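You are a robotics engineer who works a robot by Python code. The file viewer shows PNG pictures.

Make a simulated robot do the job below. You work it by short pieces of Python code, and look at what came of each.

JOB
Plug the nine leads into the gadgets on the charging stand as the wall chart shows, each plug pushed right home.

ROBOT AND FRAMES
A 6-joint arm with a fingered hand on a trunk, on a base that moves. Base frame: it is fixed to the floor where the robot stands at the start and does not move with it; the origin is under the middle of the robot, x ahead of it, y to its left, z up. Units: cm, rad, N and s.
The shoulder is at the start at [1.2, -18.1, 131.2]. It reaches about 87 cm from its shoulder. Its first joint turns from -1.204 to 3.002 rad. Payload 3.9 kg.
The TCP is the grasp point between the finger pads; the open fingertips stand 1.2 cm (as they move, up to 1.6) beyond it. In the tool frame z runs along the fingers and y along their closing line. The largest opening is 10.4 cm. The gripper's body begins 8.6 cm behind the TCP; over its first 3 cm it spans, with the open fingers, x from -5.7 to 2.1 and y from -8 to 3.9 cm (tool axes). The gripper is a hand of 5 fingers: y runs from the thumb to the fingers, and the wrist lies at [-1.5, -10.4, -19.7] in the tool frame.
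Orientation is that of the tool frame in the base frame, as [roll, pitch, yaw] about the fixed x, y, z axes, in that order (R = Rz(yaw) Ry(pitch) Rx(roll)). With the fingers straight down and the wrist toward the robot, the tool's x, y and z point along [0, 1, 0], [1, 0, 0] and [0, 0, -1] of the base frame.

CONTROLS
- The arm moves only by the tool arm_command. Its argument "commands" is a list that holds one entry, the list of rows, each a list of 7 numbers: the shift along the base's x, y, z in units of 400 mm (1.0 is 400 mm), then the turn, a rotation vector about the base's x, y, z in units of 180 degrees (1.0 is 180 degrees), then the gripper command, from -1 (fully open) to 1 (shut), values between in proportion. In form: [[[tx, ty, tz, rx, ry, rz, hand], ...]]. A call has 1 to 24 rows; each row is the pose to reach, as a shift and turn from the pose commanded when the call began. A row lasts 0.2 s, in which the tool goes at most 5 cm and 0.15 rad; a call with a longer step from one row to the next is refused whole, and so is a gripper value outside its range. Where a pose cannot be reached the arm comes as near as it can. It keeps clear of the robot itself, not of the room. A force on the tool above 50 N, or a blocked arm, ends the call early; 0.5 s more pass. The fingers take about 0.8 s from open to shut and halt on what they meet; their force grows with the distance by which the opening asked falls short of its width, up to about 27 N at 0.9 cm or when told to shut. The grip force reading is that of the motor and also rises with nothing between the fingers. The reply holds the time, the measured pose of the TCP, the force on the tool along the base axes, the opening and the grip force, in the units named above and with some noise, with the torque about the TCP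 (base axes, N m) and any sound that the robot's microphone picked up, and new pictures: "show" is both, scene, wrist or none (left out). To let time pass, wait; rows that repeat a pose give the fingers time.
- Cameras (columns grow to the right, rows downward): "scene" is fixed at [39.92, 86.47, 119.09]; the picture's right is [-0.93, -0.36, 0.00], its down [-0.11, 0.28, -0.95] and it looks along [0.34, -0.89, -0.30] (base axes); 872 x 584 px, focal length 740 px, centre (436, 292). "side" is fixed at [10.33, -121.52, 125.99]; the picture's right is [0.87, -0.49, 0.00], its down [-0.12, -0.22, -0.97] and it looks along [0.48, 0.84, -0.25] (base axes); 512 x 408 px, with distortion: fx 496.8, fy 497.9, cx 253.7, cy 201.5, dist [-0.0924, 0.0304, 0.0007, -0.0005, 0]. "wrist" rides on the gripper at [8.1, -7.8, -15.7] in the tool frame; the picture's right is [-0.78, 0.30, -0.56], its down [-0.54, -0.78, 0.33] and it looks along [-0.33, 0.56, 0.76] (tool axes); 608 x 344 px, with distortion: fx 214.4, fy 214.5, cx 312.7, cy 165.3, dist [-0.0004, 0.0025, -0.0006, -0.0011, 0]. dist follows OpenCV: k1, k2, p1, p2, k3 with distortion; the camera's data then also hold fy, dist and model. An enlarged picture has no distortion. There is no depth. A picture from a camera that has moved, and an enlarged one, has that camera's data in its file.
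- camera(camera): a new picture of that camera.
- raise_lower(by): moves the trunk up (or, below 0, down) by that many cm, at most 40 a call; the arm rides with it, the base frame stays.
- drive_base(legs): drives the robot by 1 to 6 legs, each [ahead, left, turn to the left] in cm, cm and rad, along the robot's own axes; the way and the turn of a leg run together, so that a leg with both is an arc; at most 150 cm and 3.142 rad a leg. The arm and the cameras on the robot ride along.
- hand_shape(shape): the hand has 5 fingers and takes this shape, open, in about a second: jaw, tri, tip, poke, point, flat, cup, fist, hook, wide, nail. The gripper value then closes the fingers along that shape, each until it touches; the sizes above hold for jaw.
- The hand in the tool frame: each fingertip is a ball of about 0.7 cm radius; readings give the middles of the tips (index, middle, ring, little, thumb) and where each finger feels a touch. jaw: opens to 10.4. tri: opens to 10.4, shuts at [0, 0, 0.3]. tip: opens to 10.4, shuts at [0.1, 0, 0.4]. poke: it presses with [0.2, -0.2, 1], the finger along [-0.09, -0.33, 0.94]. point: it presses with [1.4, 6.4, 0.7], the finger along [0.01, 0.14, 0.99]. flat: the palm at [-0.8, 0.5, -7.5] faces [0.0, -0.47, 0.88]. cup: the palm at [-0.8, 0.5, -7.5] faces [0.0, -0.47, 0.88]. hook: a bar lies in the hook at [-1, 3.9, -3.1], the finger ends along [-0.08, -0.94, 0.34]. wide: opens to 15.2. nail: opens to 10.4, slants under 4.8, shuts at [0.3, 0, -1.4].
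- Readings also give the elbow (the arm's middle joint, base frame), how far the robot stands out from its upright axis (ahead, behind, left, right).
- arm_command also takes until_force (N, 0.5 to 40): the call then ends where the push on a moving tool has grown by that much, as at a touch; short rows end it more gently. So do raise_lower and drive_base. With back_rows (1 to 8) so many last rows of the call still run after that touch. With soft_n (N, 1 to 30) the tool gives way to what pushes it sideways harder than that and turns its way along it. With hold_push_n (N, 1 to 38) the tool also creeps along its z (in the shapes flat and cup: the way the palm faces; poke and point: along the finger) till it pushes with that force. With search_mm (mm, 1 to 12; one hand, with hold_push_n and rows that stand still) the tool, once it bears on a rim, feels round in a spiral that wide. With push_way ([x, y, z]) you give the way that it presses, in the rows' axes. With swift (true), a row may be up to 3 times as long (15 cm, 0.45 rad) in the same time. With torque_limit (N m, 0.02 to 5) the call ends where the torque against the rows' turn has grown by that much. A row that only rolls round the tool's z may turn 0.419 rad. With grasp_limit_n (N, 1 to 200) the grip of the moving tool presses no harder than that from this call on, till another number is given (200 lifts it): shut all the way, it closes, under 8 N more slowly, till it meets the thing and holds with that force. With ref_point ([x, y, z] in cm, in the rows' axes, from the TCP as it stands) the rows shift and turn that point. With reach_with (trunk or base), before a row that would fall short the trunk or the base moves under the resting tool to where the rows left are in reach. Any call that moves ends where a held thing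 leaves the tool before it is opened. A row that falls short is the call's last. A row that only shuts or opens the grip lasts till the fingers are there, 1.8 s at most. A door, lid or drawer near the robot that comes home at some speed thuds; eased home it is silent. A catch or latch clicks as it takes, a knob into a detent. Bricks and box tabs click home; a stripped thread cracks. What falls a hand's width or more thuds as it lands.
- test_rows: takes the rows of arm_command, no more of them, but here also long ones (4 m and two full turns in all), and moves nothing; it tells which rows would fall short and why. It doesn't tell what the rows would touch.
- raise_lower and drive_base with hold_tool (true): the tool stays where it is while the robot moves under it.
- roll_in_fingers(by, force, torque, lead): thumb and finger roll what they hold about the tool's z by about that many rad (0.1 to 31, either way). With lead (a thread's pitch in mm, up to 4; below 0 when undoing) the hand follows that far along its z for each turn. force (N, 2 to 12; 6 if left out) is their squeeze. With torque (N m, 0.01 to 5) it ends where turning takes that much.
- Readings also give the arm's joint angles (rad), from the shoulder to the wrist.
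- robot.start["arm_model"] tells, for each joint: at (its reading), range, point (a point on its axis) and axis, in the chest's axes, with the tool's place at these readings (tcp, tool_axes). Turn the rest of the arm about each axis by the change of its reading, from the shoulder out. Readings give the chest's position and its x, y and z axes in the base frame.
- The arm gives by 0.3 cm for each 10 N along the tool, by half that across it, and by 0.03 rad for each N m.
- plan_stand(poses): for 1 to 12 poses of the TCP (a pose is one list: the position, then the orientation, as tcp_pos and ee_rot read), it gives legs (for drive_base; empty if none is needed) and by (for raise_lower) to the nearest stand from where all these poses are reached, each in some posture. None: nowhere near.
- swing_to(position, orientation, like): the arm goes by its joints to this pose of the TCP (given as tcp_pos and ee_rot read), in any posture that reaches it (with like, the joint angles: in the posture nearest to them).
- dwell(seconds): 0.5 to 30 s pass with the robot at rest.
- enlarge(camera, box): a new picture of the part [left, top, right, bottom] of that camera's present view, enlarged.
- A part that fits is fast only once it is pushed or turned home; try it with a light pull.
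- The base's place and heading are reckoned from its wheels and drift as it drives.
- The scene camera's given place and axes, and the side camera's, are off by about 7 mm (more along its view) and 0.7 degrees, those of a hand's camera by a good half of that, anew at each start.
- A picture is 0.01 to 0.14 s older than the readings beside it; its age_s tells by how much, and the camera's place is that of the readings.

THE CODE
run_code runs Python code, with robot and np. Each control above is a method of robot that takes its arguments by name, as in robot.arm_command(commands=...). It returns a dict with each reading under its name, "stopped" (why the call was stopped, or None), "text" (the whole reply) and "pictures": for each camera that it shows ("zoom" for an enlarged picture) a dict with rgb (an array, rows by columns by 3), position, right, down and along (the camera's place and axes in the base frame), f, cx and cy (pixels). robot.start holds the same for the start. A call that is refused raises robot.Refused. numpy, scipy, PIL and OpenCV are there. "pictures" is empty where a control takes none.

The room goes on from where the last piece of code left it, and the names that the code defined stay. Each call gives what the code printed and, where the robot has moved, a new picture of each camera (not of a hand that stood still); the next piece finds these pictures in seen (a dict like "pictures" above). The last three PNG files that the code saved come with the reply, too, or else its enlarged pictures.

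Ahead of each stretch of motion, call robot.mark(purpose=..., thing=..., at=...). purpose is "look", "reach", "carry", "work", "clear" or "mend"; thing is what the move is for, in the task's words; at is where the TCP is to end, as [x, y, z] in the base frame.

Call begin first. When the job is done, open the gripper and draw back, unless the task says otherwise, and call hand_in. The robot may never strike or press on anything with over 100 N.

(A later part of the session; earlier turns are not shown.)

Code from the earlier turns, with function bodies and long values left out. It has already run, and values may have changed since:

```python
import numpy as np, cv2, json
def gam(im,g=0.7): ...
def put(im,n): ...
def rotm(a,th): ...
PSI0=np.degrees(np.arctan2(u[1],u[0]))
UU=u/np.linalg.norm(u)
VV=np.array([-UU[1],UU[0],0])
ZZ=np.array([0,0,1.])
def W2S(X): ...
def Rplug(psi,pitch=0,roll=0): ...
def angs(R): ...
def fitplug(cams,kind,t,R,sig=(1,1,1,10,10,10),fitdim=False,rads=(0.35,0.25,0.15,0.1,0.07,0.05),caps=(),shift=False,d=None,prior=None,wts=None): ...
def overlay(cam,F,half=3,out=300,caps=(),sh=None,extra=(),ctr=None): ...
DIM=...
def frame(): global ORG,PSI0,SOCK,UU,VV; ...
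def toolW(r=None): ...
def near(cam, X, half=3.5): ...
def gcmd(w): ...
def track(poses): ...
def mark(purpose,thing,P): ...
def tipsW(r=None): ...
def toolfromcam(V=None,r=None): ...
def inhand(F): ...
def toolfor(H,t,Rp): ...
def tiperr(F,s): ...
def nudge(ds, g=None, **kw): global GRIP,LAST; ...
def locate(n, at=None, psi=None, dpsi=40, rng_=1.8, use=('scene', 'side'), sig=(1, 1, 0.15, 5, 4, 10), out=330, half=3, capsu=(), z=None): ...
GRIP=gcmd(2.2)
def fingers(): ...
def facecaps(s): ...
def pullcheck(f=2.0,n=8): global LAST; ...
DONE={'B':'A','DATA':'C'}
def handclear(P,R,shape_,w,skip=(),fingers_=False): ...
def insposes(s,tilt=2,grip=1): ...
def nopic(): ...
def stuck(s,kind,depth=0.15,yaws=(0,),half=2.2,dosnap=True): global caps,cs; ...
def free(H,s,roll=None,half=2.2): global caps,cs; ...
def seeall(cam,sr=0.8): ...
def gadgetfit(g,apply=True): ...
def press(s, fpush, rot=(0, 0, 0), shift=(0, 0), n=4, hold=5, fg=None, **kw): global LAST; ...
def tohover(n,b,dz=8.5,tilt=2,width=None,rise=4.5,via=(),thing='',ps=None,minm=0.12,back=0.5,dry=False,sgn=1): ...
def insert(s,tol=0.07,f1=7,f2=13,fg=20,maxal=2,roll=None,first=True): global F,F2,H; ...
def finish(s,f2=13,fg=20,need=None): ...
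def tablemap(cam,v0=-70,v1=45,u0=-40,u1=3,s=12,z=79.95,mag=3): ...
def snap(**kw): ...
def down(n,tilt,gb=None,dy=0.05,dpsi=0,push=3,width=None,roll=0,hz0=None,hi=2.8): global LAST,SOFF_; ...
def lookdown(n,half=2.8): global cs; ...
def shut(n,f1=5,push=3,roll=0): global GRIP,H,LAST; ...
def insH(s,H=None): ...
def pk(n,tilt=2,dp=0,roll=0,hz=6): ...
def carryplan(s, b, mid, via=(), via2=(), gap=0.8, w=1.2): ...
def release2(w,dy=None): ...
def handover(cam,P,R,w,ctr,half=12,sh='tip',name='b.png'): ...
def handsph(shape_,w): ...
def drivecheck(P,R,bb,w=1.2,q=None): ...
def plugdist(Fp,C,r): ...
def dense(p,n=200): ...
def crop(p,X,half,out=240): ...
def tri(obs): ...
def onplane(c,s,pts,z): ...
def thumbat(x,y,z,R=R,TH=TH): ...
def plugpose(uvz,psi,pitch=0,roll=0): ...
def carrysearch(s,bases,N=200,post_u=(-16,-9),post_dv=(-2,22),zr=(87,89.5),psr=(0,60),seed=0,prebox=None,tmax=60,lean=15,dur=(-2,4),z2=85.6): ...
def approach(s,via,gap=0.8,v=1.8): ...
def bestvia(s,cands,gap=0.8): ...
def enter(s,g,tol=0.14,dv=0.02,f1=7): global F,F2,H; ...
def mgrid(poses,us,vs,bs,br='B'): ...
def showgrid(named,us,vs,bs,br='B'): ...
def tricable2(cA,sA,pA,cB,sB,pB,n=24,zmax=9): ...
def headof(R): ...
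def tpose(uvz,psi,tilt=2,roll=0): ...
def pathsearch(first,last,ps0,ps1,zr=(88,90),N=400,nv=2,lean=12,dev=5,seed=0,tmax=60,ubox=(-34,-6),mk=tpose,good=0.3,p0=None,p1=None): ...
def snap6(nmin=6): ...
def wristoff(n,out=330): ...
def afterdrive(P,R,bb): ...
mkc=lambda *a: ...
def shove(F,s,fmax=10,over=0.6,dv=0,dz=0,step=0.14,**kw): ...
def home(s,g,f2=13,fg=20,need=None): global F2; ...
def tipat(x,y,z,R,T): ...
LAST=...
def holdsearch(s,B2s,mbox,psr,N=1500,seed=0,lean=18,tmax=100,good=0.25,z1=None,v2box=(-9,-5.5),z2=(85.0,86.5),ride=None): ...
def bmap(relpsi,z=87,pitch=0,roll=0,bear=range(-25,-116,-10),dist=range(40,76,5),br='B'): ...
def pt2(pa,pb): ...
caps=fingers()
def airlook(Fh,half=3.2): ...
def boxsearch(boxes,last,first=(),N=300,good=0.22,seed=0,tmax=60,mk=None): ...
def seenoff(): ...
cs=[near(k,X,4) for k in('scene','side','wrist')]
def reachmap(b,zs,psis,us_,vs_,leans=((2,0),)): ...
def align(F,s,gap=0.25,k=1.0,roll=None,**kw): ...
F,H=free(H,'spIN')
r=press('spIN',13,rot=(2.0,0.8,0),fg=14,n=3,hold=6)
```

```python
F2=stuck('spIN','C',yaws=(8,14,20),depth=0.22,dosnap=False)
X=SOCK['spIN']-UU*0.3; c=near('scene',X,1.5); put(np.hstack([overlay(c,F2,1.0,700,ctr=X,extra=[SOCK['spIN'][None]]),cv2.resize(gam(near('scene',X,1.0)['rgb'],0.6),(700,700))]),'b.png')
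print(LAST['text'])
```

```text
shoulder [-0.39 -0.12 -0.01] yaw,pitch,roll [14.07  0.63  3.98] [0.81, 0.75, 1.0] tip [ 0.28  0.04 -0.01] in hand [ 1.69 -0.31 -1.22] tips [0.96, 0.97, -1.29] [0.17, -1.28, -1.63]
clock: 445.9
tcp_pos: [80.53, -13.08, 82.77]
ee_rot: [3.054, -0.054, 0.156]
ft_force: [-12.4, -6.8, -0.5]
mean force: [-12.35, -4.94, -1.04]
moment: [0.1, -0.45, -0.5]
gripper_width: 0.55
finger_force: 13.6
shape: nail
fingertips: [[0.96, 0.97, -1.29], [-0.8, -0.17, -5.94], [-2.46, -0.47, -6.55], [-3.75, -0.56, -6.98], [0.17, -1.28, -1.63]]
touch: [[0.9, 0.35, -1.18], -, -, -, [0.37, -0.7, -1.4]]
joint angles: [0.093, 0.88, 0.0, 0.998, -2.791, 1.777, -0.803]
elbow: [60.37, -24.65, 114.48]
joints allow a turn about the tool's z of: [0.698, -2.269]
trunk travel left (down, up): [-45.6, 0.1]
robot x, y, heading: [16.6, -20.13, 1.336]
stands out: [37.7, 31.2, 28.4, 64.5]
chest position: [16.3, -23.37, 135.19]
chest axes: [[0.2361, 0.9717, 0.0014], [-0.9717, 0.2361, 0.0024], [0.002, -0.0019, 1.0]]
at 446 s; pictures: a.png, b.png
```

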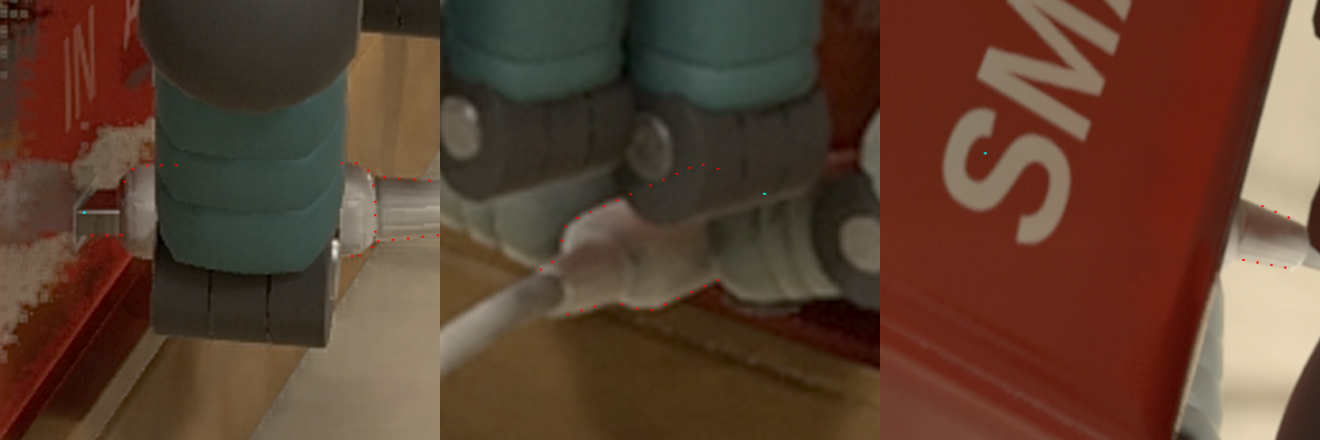

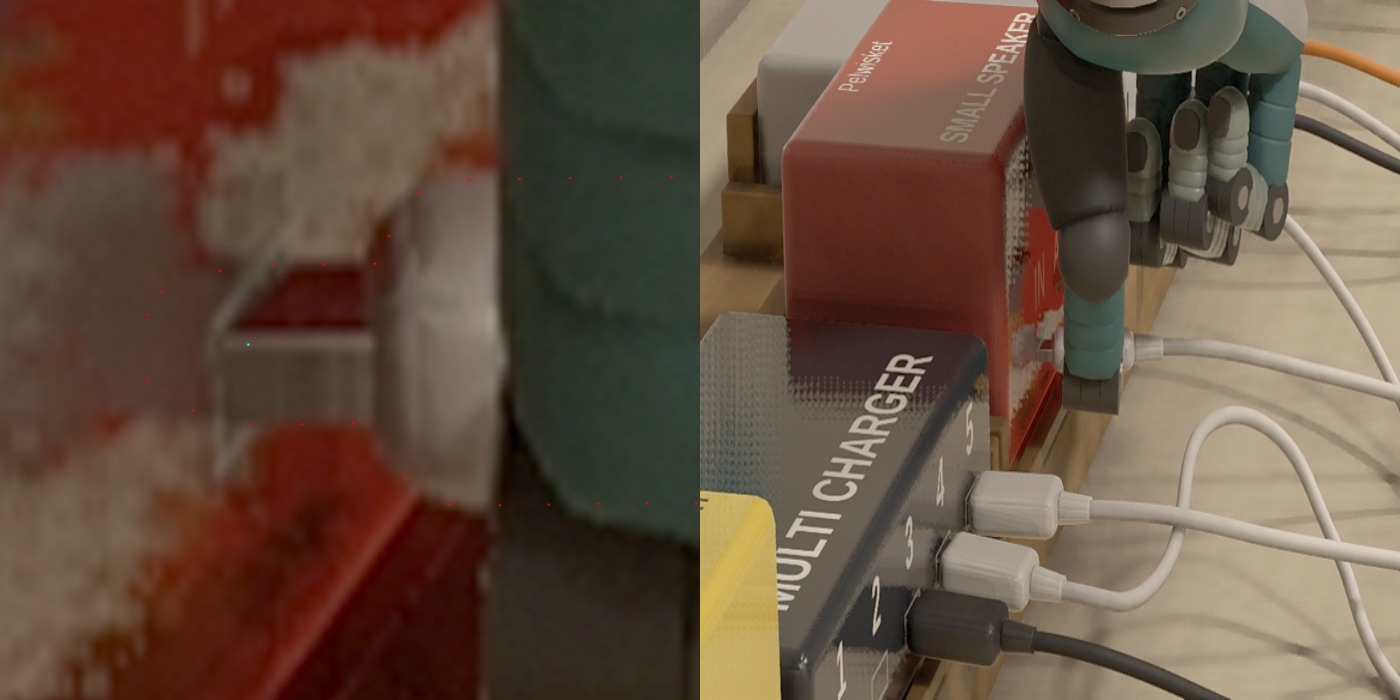

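```python
mark('mend','white lead\'s small plug in the speaker\'s IN',toolfor(H,SOCK['spIN'],Rplug(PSI0))[0])
r=press('spIN',2.0,rot=(-3.0,0,0),fg=9,n=3,hold=4); print(LAST['fingertips'][0],LAST['fingertips'][4],LAST['moment'])
F2=stuck('spIN','C',yaws=(-2,4,10),depth=0.22)
```

```text
tcp [ -1.75 -15.51  82.61] force u,v,z [-2.2  -2.13  0.6 ] width 0.62 grip 9.2 None ['touch: [[0.18, 0.51, -1.08], -, -, -, [0.15, -0.93, -1.44]]']
[0.24, 1.0, -1.29] [0.09, -1.29, -1.51] [0.02, -0.01, 0.03]
landmarks 10 err mrad [0.19 0.31] base [-66.31 -14.41] 68.9 n [-0.06  0.04 -0.1 ] [0.02 0.05 0.05]
shoulder [-0.41 -0.02  0.01] yaw,pitch,roll [ 2.22 -1.83  4.61] [0.82, 0.84, 0.94] tip [ 0.28  0.01 -0.01] in hand [ 1.51 -0.13 -1.13] tips [0.24, 1.0, -1.29] [0.09, -1.29, -1.51]
at 448 s; pictures: scene, wrist, side, a.png
```

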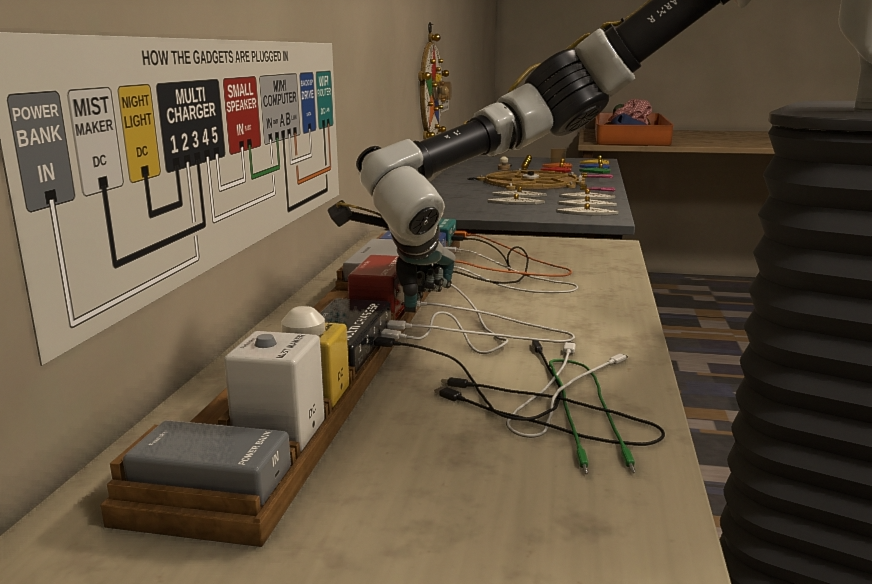

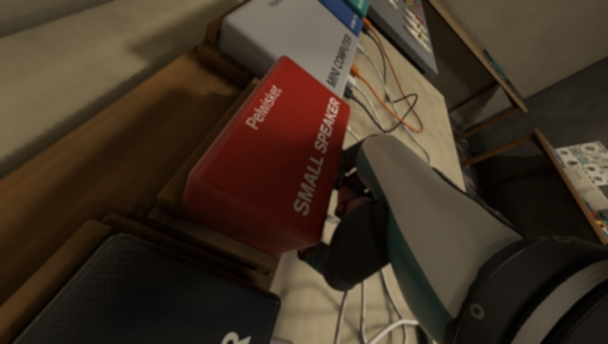

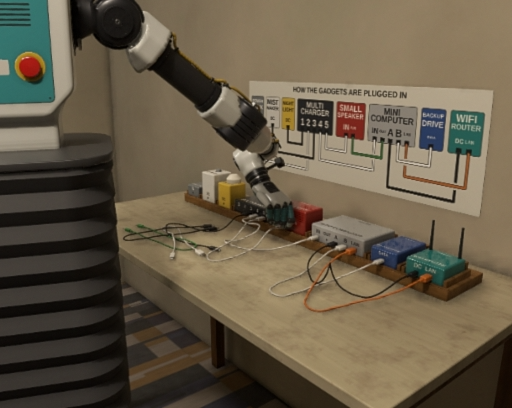

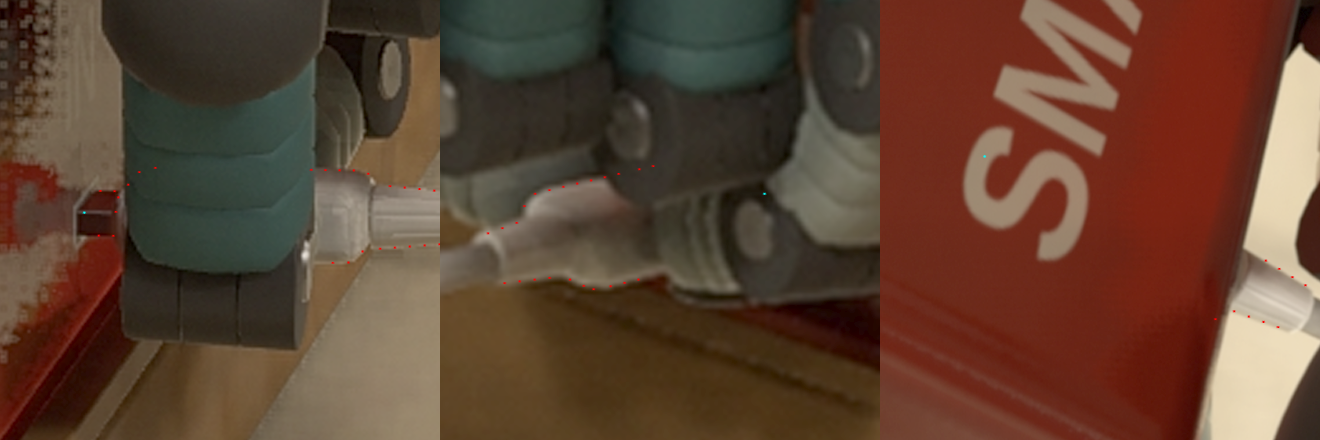

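```python
H=inhand(F2)
P,R=toolfromcam()
for pt in(0,3,5,7):
    D=rotm(-VV,np.radians(pt))@rotm(ZZ,np.radians(-1)); P2=SOCK['spIN']+D@(P-SOCK['spIN'])+UU*0.45; print(pt,handclear(P2,D@R,'nail',0.7),track([(P2-seenoff(),D@R)])[0])
mark('work','white lead\'s small plug into the speaker\'s IN',toolfor(H,SOCK['spIN'],Rplug(PSI0))[0])
r=press('spIN',4.0,rot=(-1.0,5.0,0),shift=(0,0.05),fg=10,n=3,hold=1); print(LAST['fingertips'][0],LAST['fingertips'][4],LAST['moment'])
nudge([UU*x for x in np.arange(0.1,0.95,0.1)],until_force=8); print(LAST['fingertips'][0],LAST['fingertips'][4],LAST['moment'],'snap' in LAST['text'])
F2=stuck('spIN','C',yaws=(-6,0,6),depth=0.6 if 'snap' in LAST['text'] else 0.3)
```

```text
0 (-0.36, 6, [0.5, -3.4, -6.3]) [0.06]
3 (-0.11, 6, [0.5, -3.4, -6.3]) [0.05]
5 (0.05, 6, [0.4, -3.4, -5.0]) [0.04]
7 (0.17, 6, [0.2, -3.4, -1.7]) [0.03]
tcp [ -1.63 -15.53  82.38] force u,v,z [-4.49 -1.12 -0.7 ] width 0.62 grip 10.3 None ['touch: [[0.14, 0.47, -1.15], -, -, -, [0.09, -0.75, -1.38]]']
[0.24, 1.0, -1.29] [-0.1, -1.31, -1.49] [-0.01, -0.04, -0.03]
tcp [ -1.18 -15.54  82.42] force u,v,z [-11.23  -1.73   0.8 ] width 0.63 grip 9.8 None ['touch: [[0.14, 0.45, -1.12], -, -, -, [-0.21, -0.63, -1.55]]']
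[0.24, 1.0, -1.29] [-0.3, -1.18, -1.6] [0.02, -0.14, 0.04] False
landmarks 11 err mrad [0.17 0.34] base [-66.32 -14.42] 68.9 n [-0.01  0.04  0.02] [0.03 0.09 0.02]
shoulder [-0.35 -0.09 -0.01] yaw,pitch,roll [ 3.18 -0.61  3.81] [0.93, 0.88, 0.58] tip [ 0.34 -0.05 -0.02] in hand [ 0.93 -0.1  -1.13] tips [0.24, 1.0, -1.29] [-0.3, -1.18, -1.6]
at 451 s; pictures: scene, wrist, side, a.png
```

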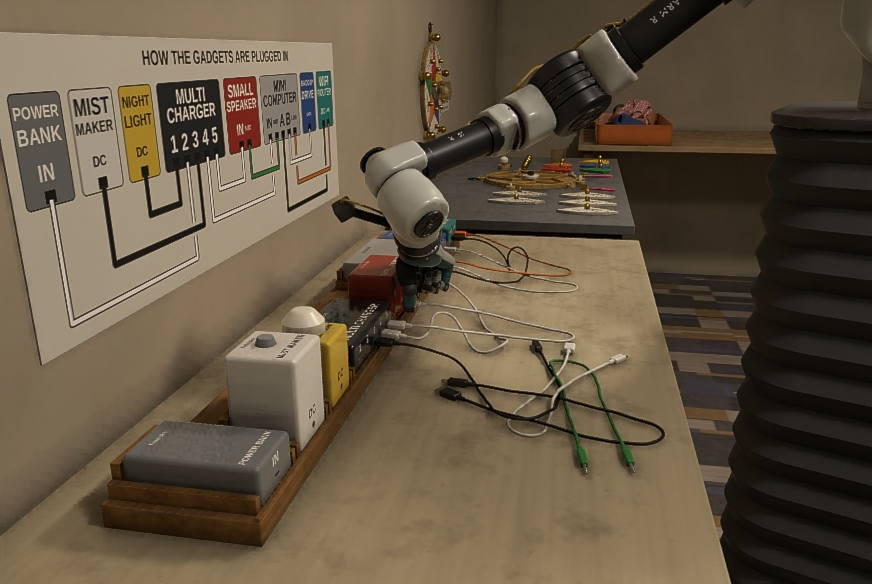

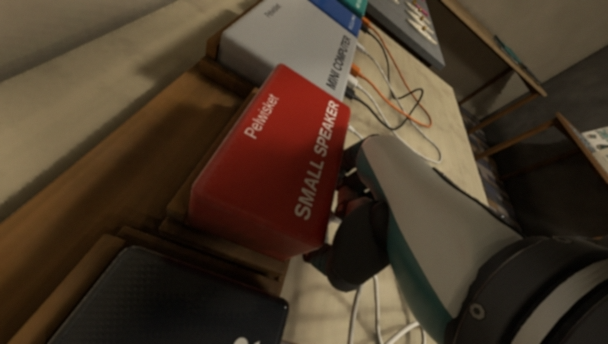

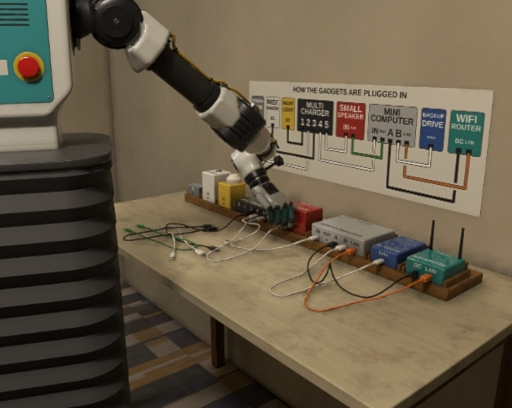

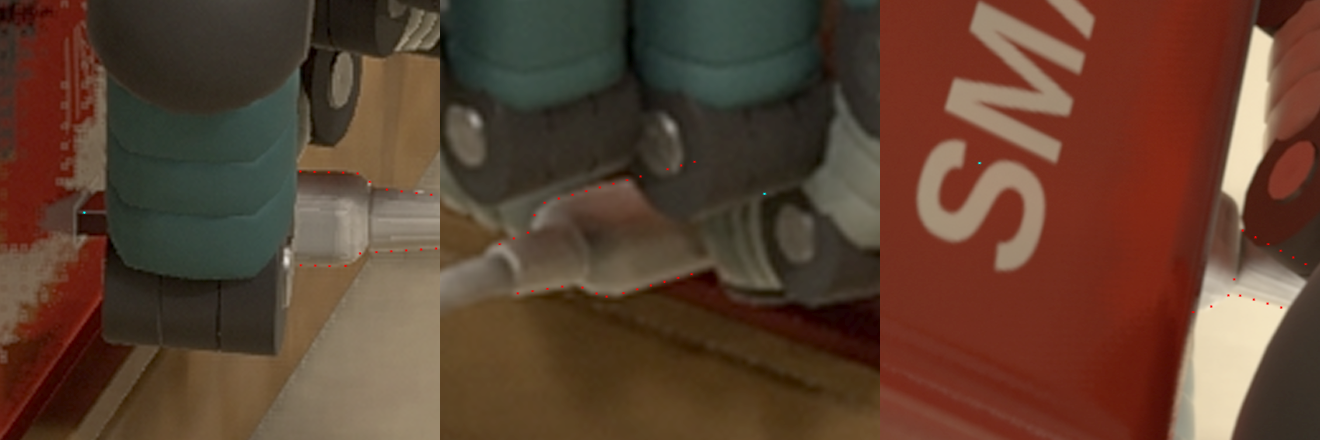

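```python
mark('mend','white lead\'s small plug in the speaker\'s IN',toolW()[0]-UU*2.3)
g=gcmd(1.55); Rw=toolW()[1]
nudge([-UU*0.2,-UU*0.35,-UU*0.45-Rw[:,1]*0.05,-UU*0.5-Rw[:,1]*0.05,-UU*0.5-Rw[:,1]*0.05,-UU*0.5-Rw[:,1]*0.05],g=[1,1,g,g,g,g])
print(LAST['fingertips'][0],LAST['fingertips'][4])
def hang(s,kind,pitches=(0,10,20,30),yaws=(0,),depth=0.25,half=2.6):
    global cs,caps
    snap(); X=SOCK[s]-UU*1.6-ZZ*0.4; cs=[near('scene',X,3.8),near('side',X,3.8),near('wrist',X,3.8)]; caps=fingers()+facecaps(s); best=None
    for p in pitches:
      for y in yaws:
        R=Rplug(PSI0+y,p); t=SOCK[s]+R[:,0]*(depth-DIM[kind][3])
        F_=fitplug(cs,kind,t,R,sig=np.array((.3,.2,.3,6,6,6)),caps=caps,shift=0.015,rads=(0.25,0.15,0.1,0.07,0.05))
        if best is None or sum(F_['q'])>sum(best['q']): best=F_
    F_=best; print('shoulder',W2S(F_['t'])-W2S(SOCK[s]),'yaw,pitch,roll',angs(F_['R'])-[PSI0,0,0],F_['q'],'tip',tiperr(F_,s),'in hand',inhand(F_)['t'])
    put(np.hstack([overlay(c,F_,half,440,caps=caps,ctr=X,extra=[SOCK[s][None]]) for c in cs]),'a.png'); return F_
F2=hang('spIN','C',yaws=(-6,4))
```

```text
tcp [ -1.13 -15.44  82.39] force u,v,z [-0.23  0.03  0.09] width 1.48 grip 0.1 None []
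[0.28, 1.55, -1.27] [0.15, -1.46, -1.49]
landmarks 11 err mrad [0.14 0.28] base [-66.3 -14.4] 68.9 n [-0.06 -0.08 -0.  ] [-0.06 -0.02 -0.01]
shoulder [-0.34 -0.08 -0.03] yaw,pitch,roll [5.15 0.44 3.3 ] [0.85, 0.71, 0.6] tip [ 0.35 -0.02 -0.02] in hand [ 1.   -0.01 -1.17]
at 452 s; pictures: scene, wrist, side, a.png
```

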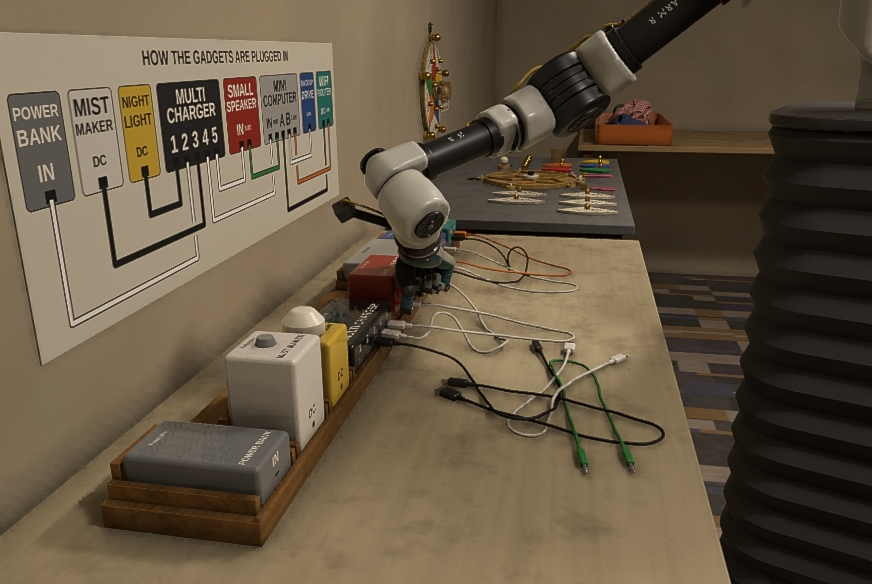

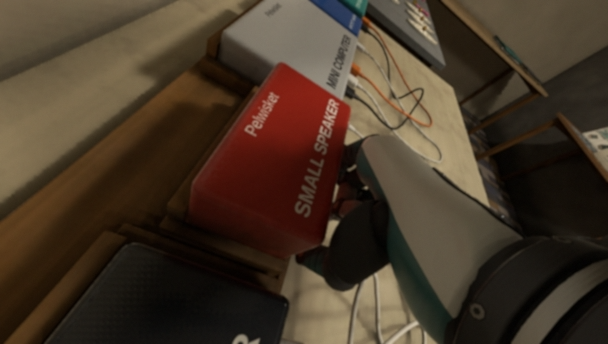

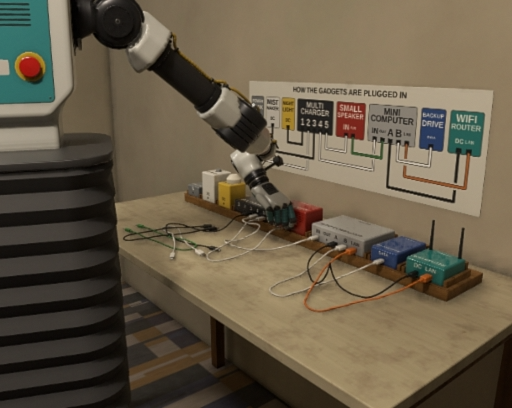

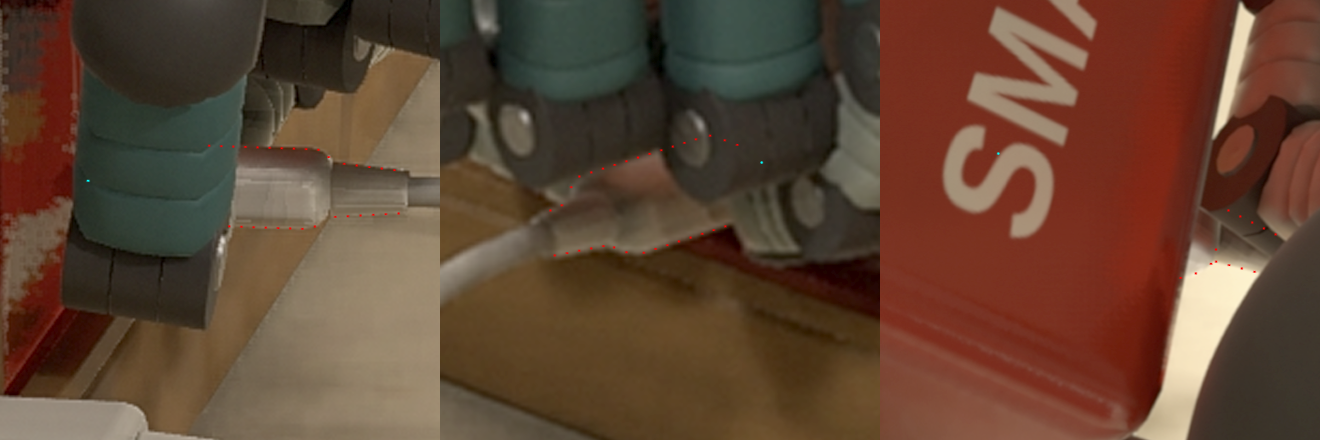

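```python
so=seenoff(); T=tipsW()[[0,4]]+so; print('tips now',W2S(T[0])-W2S(SOCK['spIN']),W2S(T[1])-W2S(SOCK['spIN']))
tgt=F2['t']-F2['R'][:,0]*3.3; print('target',W2S(tgt)-W2S(SOCK['spIN']))
P,R=toolW(); mid=T.mean(0)
# level the two tips, keep a lean of 4 degrees
dz=T[0,2]-T[1,2]; D=rotm(UU,np.arctan2(dz,3.0)*0.0)
d=tgt-mid+R[:,1]*0.08; print('shift',d@UU,d@VV,d[2],'dz',dz)
print(track([(P+d,R),(P+d+UU*0.8,R)])[0]); nopic()
```

```text
tips now [-1.12 -1.61  0.1 ] [-1.17  1.41  0.07]
target [-3.62 -0.38 -0.05]
shift -2.4820037494262435 -0.35614902755477723 -0.13037127642469448 dz 0.033836242604309064
[0.1  0.08]
at 452 s; pictures: z.png
```

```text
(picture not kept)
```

```python
d=tgt-mid; g0=GRIP; g1_=gcmd(0.55)
nudge([d*0.2,d*0.5,d*0.8,d,d,d,d,d],g=[g0,g0,g0,g0,g1_,g1_,g1_,g1_]); print(LAST['fingertips'][0],LAST['fingertips'][4])
F2=hang('spIN','C',pitches=(0,),yaws=(0,5),depth=0.35)
so=seenoff(); T=tipsW()[[0,4]]+so; print('tips in plug frame',F2['R'].T@(T[0]-F2['t']),F2['R'].T@(T[1]-F2['t']))
```

```text
tcp [ -3.53 -15.64  82.18] force u,v,z [-0.25 -0.35  0.08] width 0.5 grip 0.1 None []
[0.44, 1.03, -1.29] [0.19, -1.09, -1.53]
landmarks 10 err mrad [0.15 0.31] base [-66.3  -14.39] 68.9 n [-0.03  0.02 -0.01] [-0.04  0.08  0.02]
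shoulder [-0.37 -0.08 -0.02] yaw,pitch,roll [6.13 1.1  1.22] [0.9, 0.21, 0.92] tip [ 0.32 -0.   -0.01] in hand [ 3.41 -0.33 -1.04]
tips in plug frame [-3.15 -0.93  0.04] [-3.12  1.21  0.03]
at 455 s; pictures: scene, wrist, side, a.png
```

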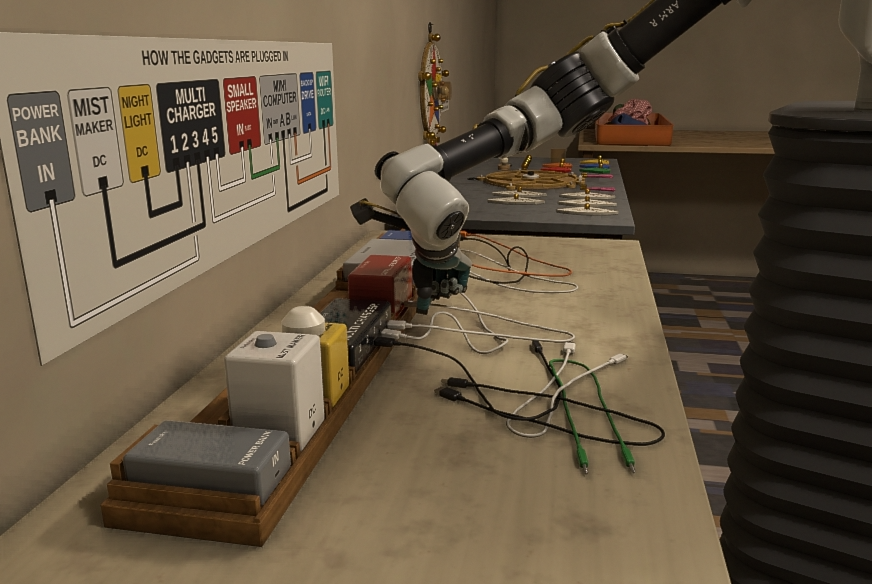

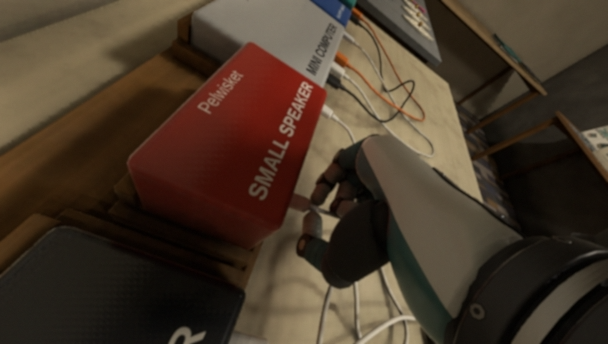

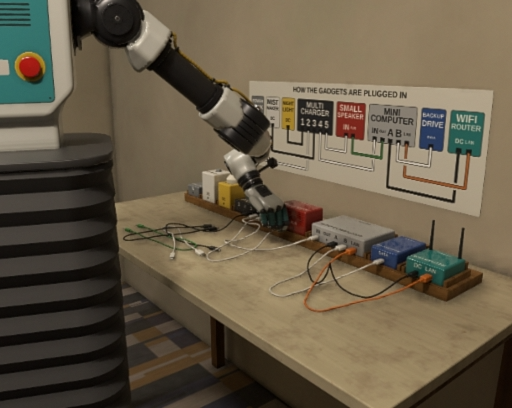

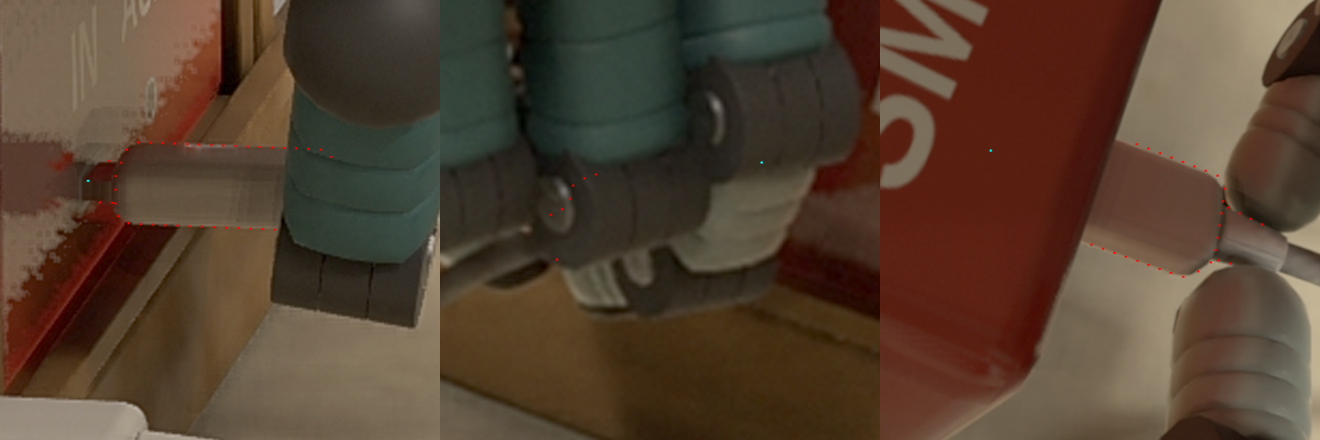

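```python
mark('work','white lead\'s small plug into the speaker\'s IN',toolW()[0]+UU*0.5)
nudge([VV*0.0,VV*0.08+UU*0.05,VV*0.18+UU*0.1],g=1.0,grasp_limit_n=7); print(LAST['fingertips'][0],LAST['fingertips'][4])
nudge([UU*x+VV*min(x,0.08) for x in np.arange(0.1,1.25,0.1)],until_force=15); r='snap' in LAST['text']; print(LAST['fingertips'][0],LAST['fingertips'][4],LAST['moment'],r)
gadgetfit('spk'); F2=hang('spIN','C',pitches=(0,),yaws=(-4,0,5),depth=0.6 if r else 0.35)
```

```text
tcp [ -3.62 -15.58  82.24] force u,v,z [-1.96 -0.34  0.2 ] width 0.01 grip 7.1 None ['touch: [[0.37, 0.29, -1.31], -, -, -, [0.35, -0.34, -1.33]]']
[0.37, 0.73, -1.25] [0.25, -0.89, -1.51]
tcp [ -2.96 -15.51  82.14] force u,v,z [-16.06  -0.88   0.1 ] width 0.0 grip 6.9 None ['touch: [[0.61, 0.45, -1.31], -, -, -, [0.13, -0.48, -1.37]]', 'heard: snap']
[0.37, 0.73, -1.25] [-0.01, -0.77, -1.49] [0.03, -0.19, -0.05] True
spk shift [0.1  0.11] deg 0.01 seen [5, 5] res 1.0
landmarks 10 err mrad [0.13 0.27] base [-66.32 -14.4 ] 68.9 n [0.07 0.06 0.02] [-0.05  0.03  0.03]
shoulder [-0.08  0.01 -0.01] yaw,pitch,roll [4.62 2.79 1.35] [0.92, 0.17, 0.84] tip [0.61 0.07 0.03] in hand [ 3.12 -0.21 -1.13]
at 459 s; pictures: scene, wrist, side, a.png
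```

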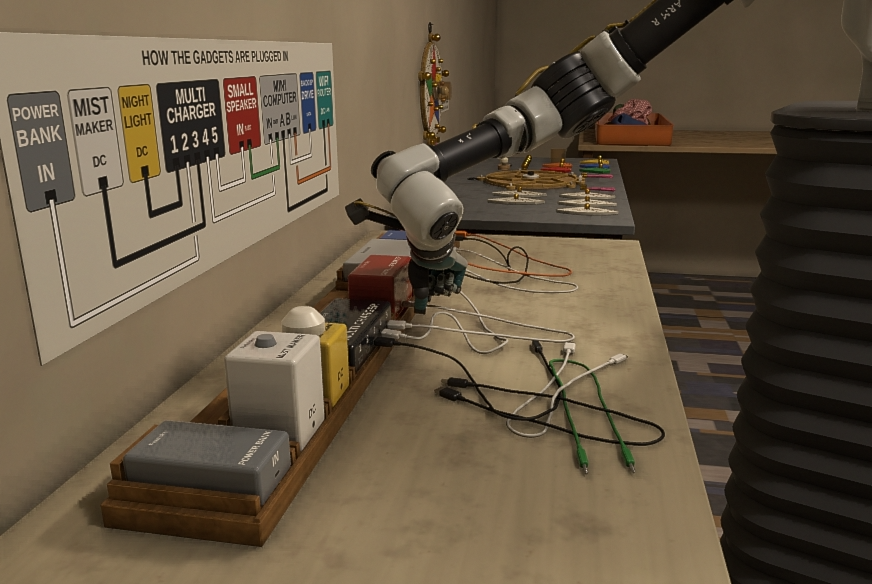

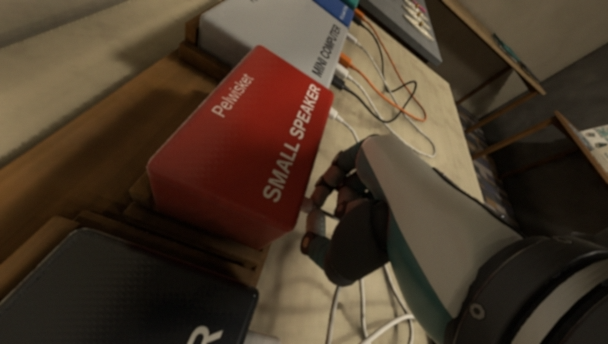

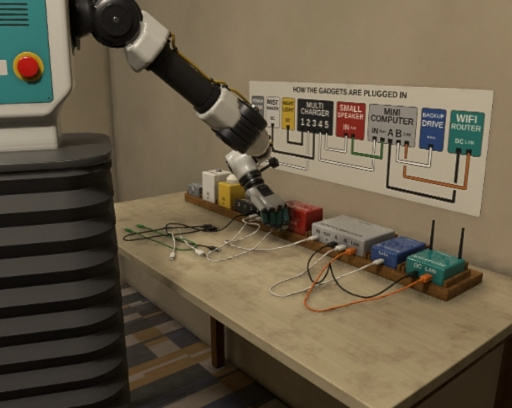

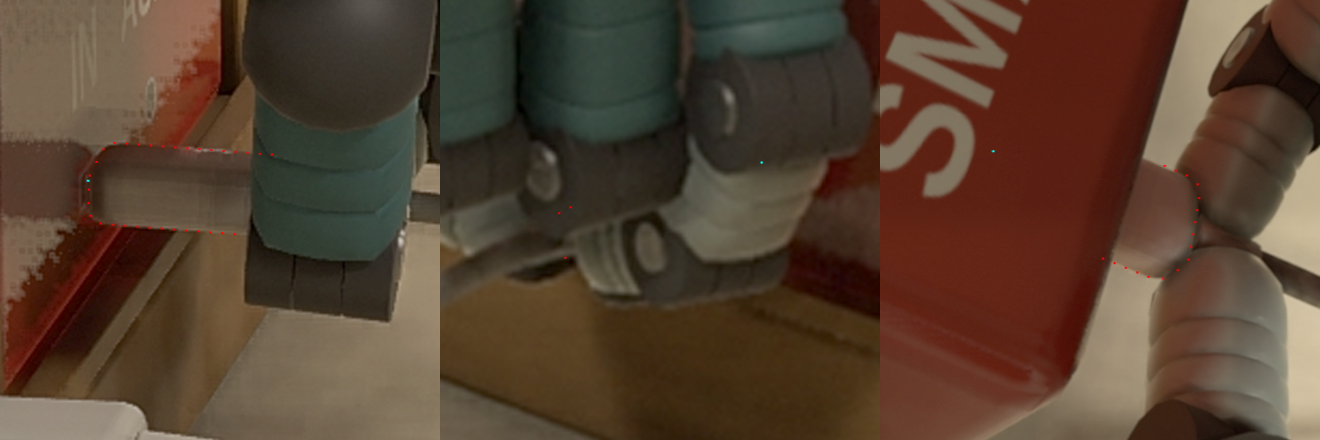

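```python
pullcheck(2.0,8); gadgetfit('spk'); F2=hang('spIN','C',pitches=(0,),yaws=(0,4),depth=0.6); DONE['spIN']='C'; PITCH=0
put(np.vstack([tablemap('scene',-35,40,-38,3,14),tablemap('side',-35,40,-38,3,14)]),'b.png')
```

```text
pull: came back 0.57 force u 3.4 None ['mean force: [0.16, -0.4, 0.11]']
spk shift [-0.1  0.1] deg 0.01 seen [5, 5] res 2.0
landmarks 10 err mrad [0.1  0.27] base [-66.29 -14.4 ] 68.9 n [-0.01 -0.05  0.01] [ 0.01 -0.04 -0.03]
shoulder [-0.07  0.02 -0.  ] yaw,pitch,roll [1.68 1.02 1.07] [0.89, 0, 0.86] tip [0.62 0.04 0.01] in hand [ 3.42 -0.12 -0.99]
at 461 s; pictures: scene, wrist, side, a.png, b.png
```

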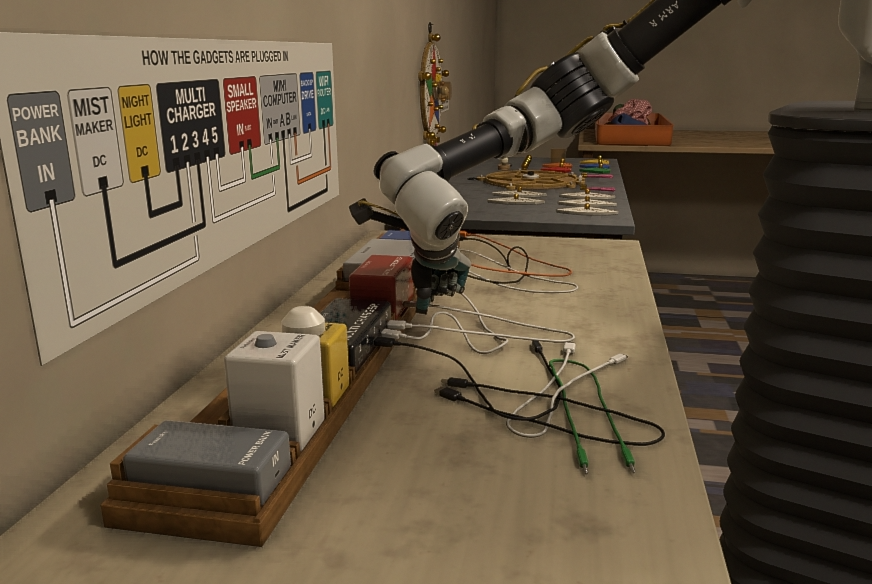

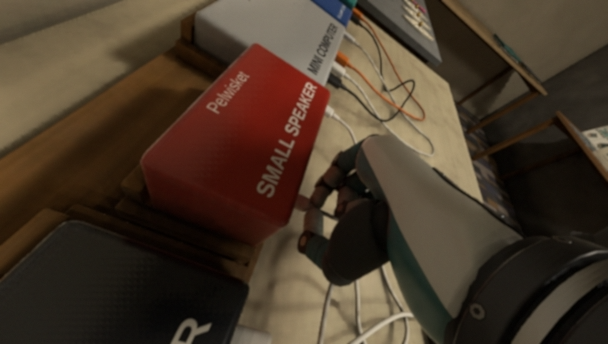

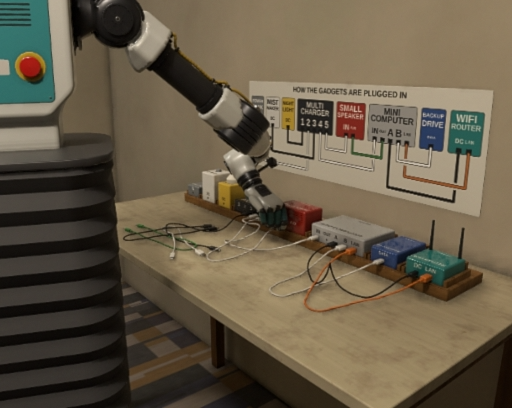

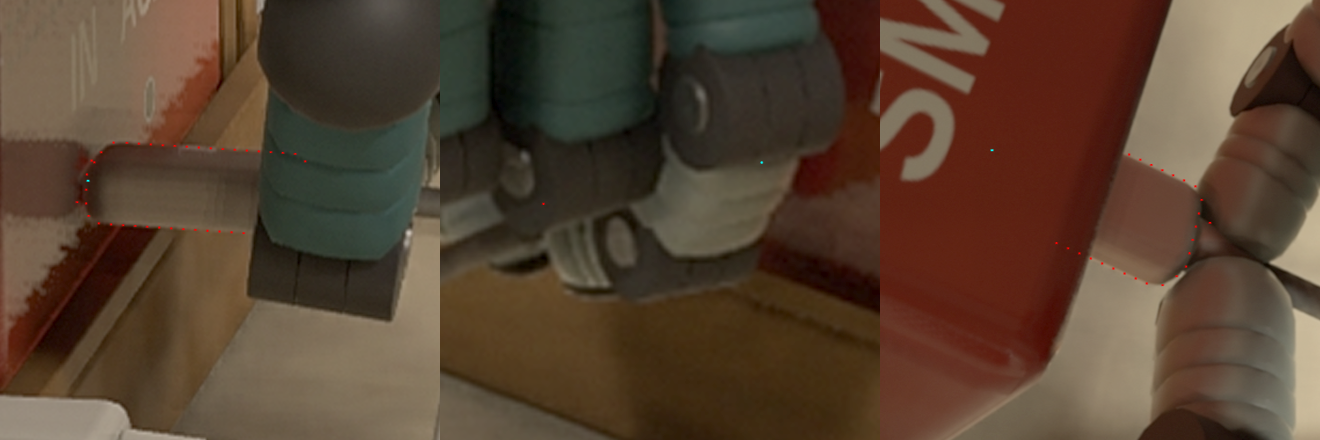

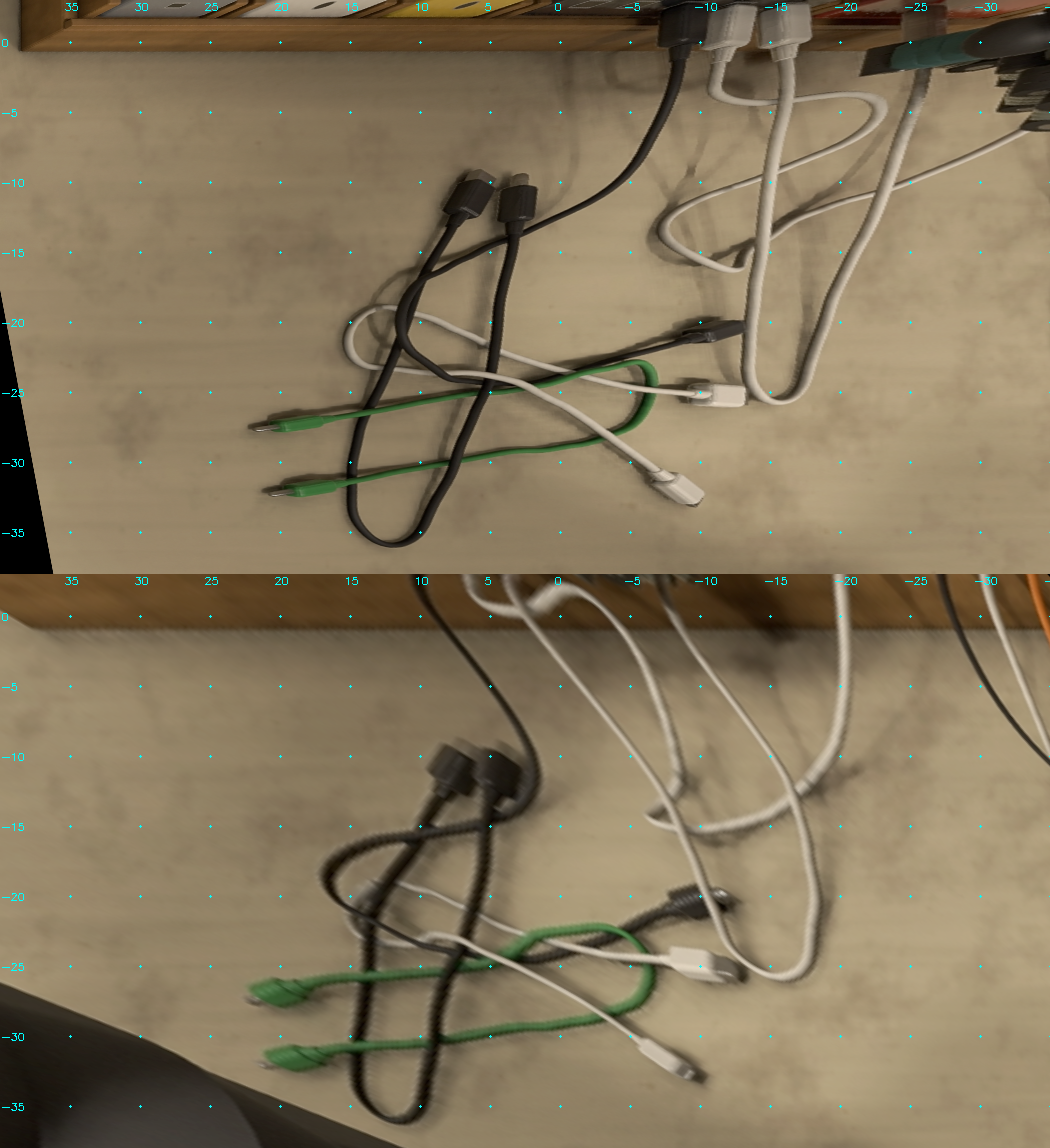

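```python
ims=locate('w1B',at=(-32,-8.3),psi=-120,dpsi=30,half=6,out=500); put(np.hstack(ims),'a.png')
Gs=showgrid({'pick':pk('w1B',2)},(-63,-68,-73,-78,-83),range(-45,30,5),(50,60,70,80,90,100))
Gs=showgrid({'bank':insposes('bank',2)},(-63,-66,-69,-72,-75),range(12,52,3),(69,77,86,95))
```

```text
w1B [-32.51  -8.95  80.08] [-125.94   -0.8    -1.14] [0.99, 0.78] 16.1
v         -45   -40   -35   -30   -25   -20   -15   -10    -5     0     5    10    15    20    25
-63  50 pick      .  0.11  0.17  0.25  0.33  0.39  0.47  0.59  0.66  0.46  0.19     .     .     .     .
-63  60 pick   0.20  0.26  0.33  0.41  0.50  0.59  0.70  0.56  0.32     .     .     .     .     .     .
-63  70 pick   0.36  0.42  0.49  0.57  0.66  0.68  0.46  0.19     .     .     .     .     .     .     .
-63  80 pick   0.52  0.59  0.66  0.74  0.59  0.34  0.06     .     .     .     .     .     .     .     .
-63  90 pick   0.69  0.76  0.71  0.46  0.19     .     .     .     .     .     .     .     .     .     .
-63 100 pick   0.76  0.56  0.28     .     .     .     .     .     .     .     .     .     .     .     .
-68  50 pick      .  0.09  0.23  0.31  0.35  0.38  0.44  0.54  0.64  0.58  0.34     .     .     .     .
-68  60 pick      .  0.32  0.39  0.47  0.51  0.60  0.71  0.63  0.39  0.02     .     .     .     .     .
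-68  70 pick   0.25  0.49  0.56  0.64  0.72  0.72  0.49  0.18     .     .     .     .     .     .     .
-68  80 pick   0.43  0.62  0.73  0.80  0.59  0.31     .     .     .     .     .     .     .     .     .
-68  90 pick   0.55  0.72  0.70  0.42  0.05     .     .     .     .     .     .     .     .     .     .
-68 100 pick   0.65  0.51  0.12     .     .     .     .     .     .     .     .     .     .     .     .
-73  50 pick      .     .  0.10  0.36  0.35  0.36  0.41  0.48  0.57  0.62  0.53  0.30     .     .     .
-73  60 pick      .  0.02  0.33  0.45  0.49  0.55  0.65  0.72  0.51  0.21     .     .     .     .     .
-73  70 pick      .  0.28  0.48  0.62  0.71  0.80  0.55  0.25     .     .     .     .     .     .     .
-73  80 pick   0.19  0.43  0.60  0.72  0.63  0.33     .     .     .     .     .     .     .     .     .
-73  90 pick   0.35  0.54  0.69  0.42     .     .     .     .     .     .     .     .     .     .     .
-73 100 pick   0.46  0.52     .     .     .     .     .     .     .     .     .     .     .     .     .
-78  50 pick      .     .     .     .  0.25  0.34  0.36  0.41  0.46  0.52  0.55  0.52  0.44  0.31  0.11
-78  60 pick      .     .     .  0.25  0.42  0.50  0.57  0.63  0.67  0.44  0.16     .     .     .     .
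-78  70 pick      .     .  0.22  0.40  0.53  0.62  0.67  0.40     .     .     .     .     .     .     .
-78  80 pick      .  0.15  0.37  0.51  0.62  0.43     .     .     .     .     .     .     .     .     .
-78  90 pick   0.03  0.30  0.47  0.49     .     .     .     .     .     .     .     .     .     .     .
-78 100 pick   0.19  0.41  0.20     .     .     .     .     .     .     .     .     .     .     .     .
-83  50 pick      .     .     .     .     .  0.01  0.18  0.26  0.31  0.31  0.28  0.21  0.08     .     .
-83  60 pick      .     .     .     .  0.06  0.23  0.33  0.39  0.41  0.40  0.36  0.29  0.15     .     .
-83  70 pick      .     .     .  0.06  0.25  0.36  0.44  0.48  0.35  0.07     .     .     .     .     .
-83  80 pick      .     .  0.01  0.23  0.36  0.46  0.29     .     .     .     .     .     .     .     .
-83  90 pick      .     .  0.17  0.34  0.31     .     .     .     .     .     .     .     .     .     .
-83 100 pick      .  0.05  0.28  0.00     .     .     .     .     .     .     .     .     .     .     .
v          12    15    18    21    24    27    30    33    36    39    42    45    48    51
-63  69 bank      .     .     .     .     .     .     .     .     .     .     .     .     .     .
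-63  77 bank      .     .     .  0.09     .     .     .     .     .     .     .     .     .     .
-63  86 bank   0.06  0.14  0.19  0.26     .     .     .     .     .     .     .     .     .     .
-63  95 bank   0.25  0.33  0.41  0.42     .     .     .     .     .     .     .     .     .     .
-66  69 bank      .     .     .     .     .     .     .     .     .     .     .     .     .     .
-66  77 bank      .     .     .  0.02  0.14  0.23     .     .     .     .     .     .     .     .
-66  86 bank      .  0.08  0.22  0.28  0.36  0.45     .     .     .     .     .     .     .     .
-66  95 bank   0.03  0.18  0.29  0.37  0.31     .     .     .     .     .     .     .     .     .
-69  69 bank      .     .     .     .     .     .     .  0.06  0.16     .     .     .     .     .
-69  77 bank      .     .     .     .  0.02  0.14  0.26  0.37  0.41     .     .     .     .     .
-69  86 bank      .     .     .  0.11  0.22  0.29  0.34  0.38  0.18     .     .     .     .     .
-69  95 bank      .     .  0.04  0.15  0.24  0.25     .     .     .     .     .     .     .     .
-72  69 bank      .     .     .     .     .     .     .     .  0.01  0.12  0.21  0.23  0.22  0.20
-72  77 bank      .     .     .     .     .     .  0.04  0.13  0.18  0.22  0.23  0.23  0.22  0.20
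-72  86 bank      .     .     .     .     .  0.01  0.10  0.16  0.20  0.22  0.07     .     .     .
-72  95 bank      .     .     .     .     .  0.04  0.11  0.09     .     .     .     .     .     .
-75  69 bank      .     .     .     .     .     .     .     .     .     .     .     .     .     .
-75  77 bank      .     .     .     .     .     .     .     .     .     .     .     .     .     .
-75  86 bank      .     .     .     .     .     .     .     .     .     .     .     .     .     .
-75  95 bank      .     .     .     .     .     .     .     .     .     .     .     .     .     .
at 461 s; pictures: a.png
```

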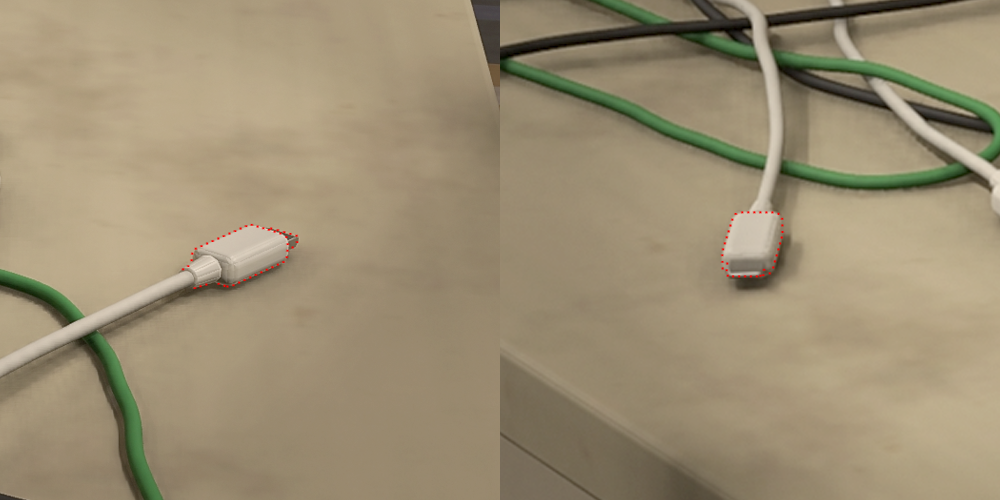

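```python
P,R=toolW(); mark('clear','lead in the speaker\'s IN',P+ZZ*4-UU*0.8)
nudge([-UU*0.0,-UU*0.05,-UU*0.15],g=gcmd(1.6))
tohover('w1B',None,dz=4.0,tilt=2,width=2.4,rise=4.0,thing='white lead\'s small plug for the power bank',back=1.0,dry=True); nopic()
```

```text
tcp [ -3.61 -15.45  82.32] force u,v,z [ 1.14  0.25 -0.4 ] width 1.71 grip 0.0 None []
Traceback (most recent call last):
  File "code245", line 3, in <module>
    tohover('w1B',None,dz=4.0,tilt=2,width=2.4,rise=4.0,thing='white lead\'s small plug for the power bank',back=1.0,dry=True); nopic()
    ~~~~~~~^^^^^^^^^^^^^^^^^^^^^^^^^^^^^^^^^^^^^^^^^^^^^^^^^^^^^^^^^^^^^^^^^^^^^^^^^^^^^^^^^^^^^^^^^^^^^^^^^^^^^^^^^^^^^^^^^^^
  File "code86", line 11, in tohover
    assert ok,'no hover pose'
           ^^
AssertionError: no hover pose
at 462 s; pictures: scene, wrist, side
```

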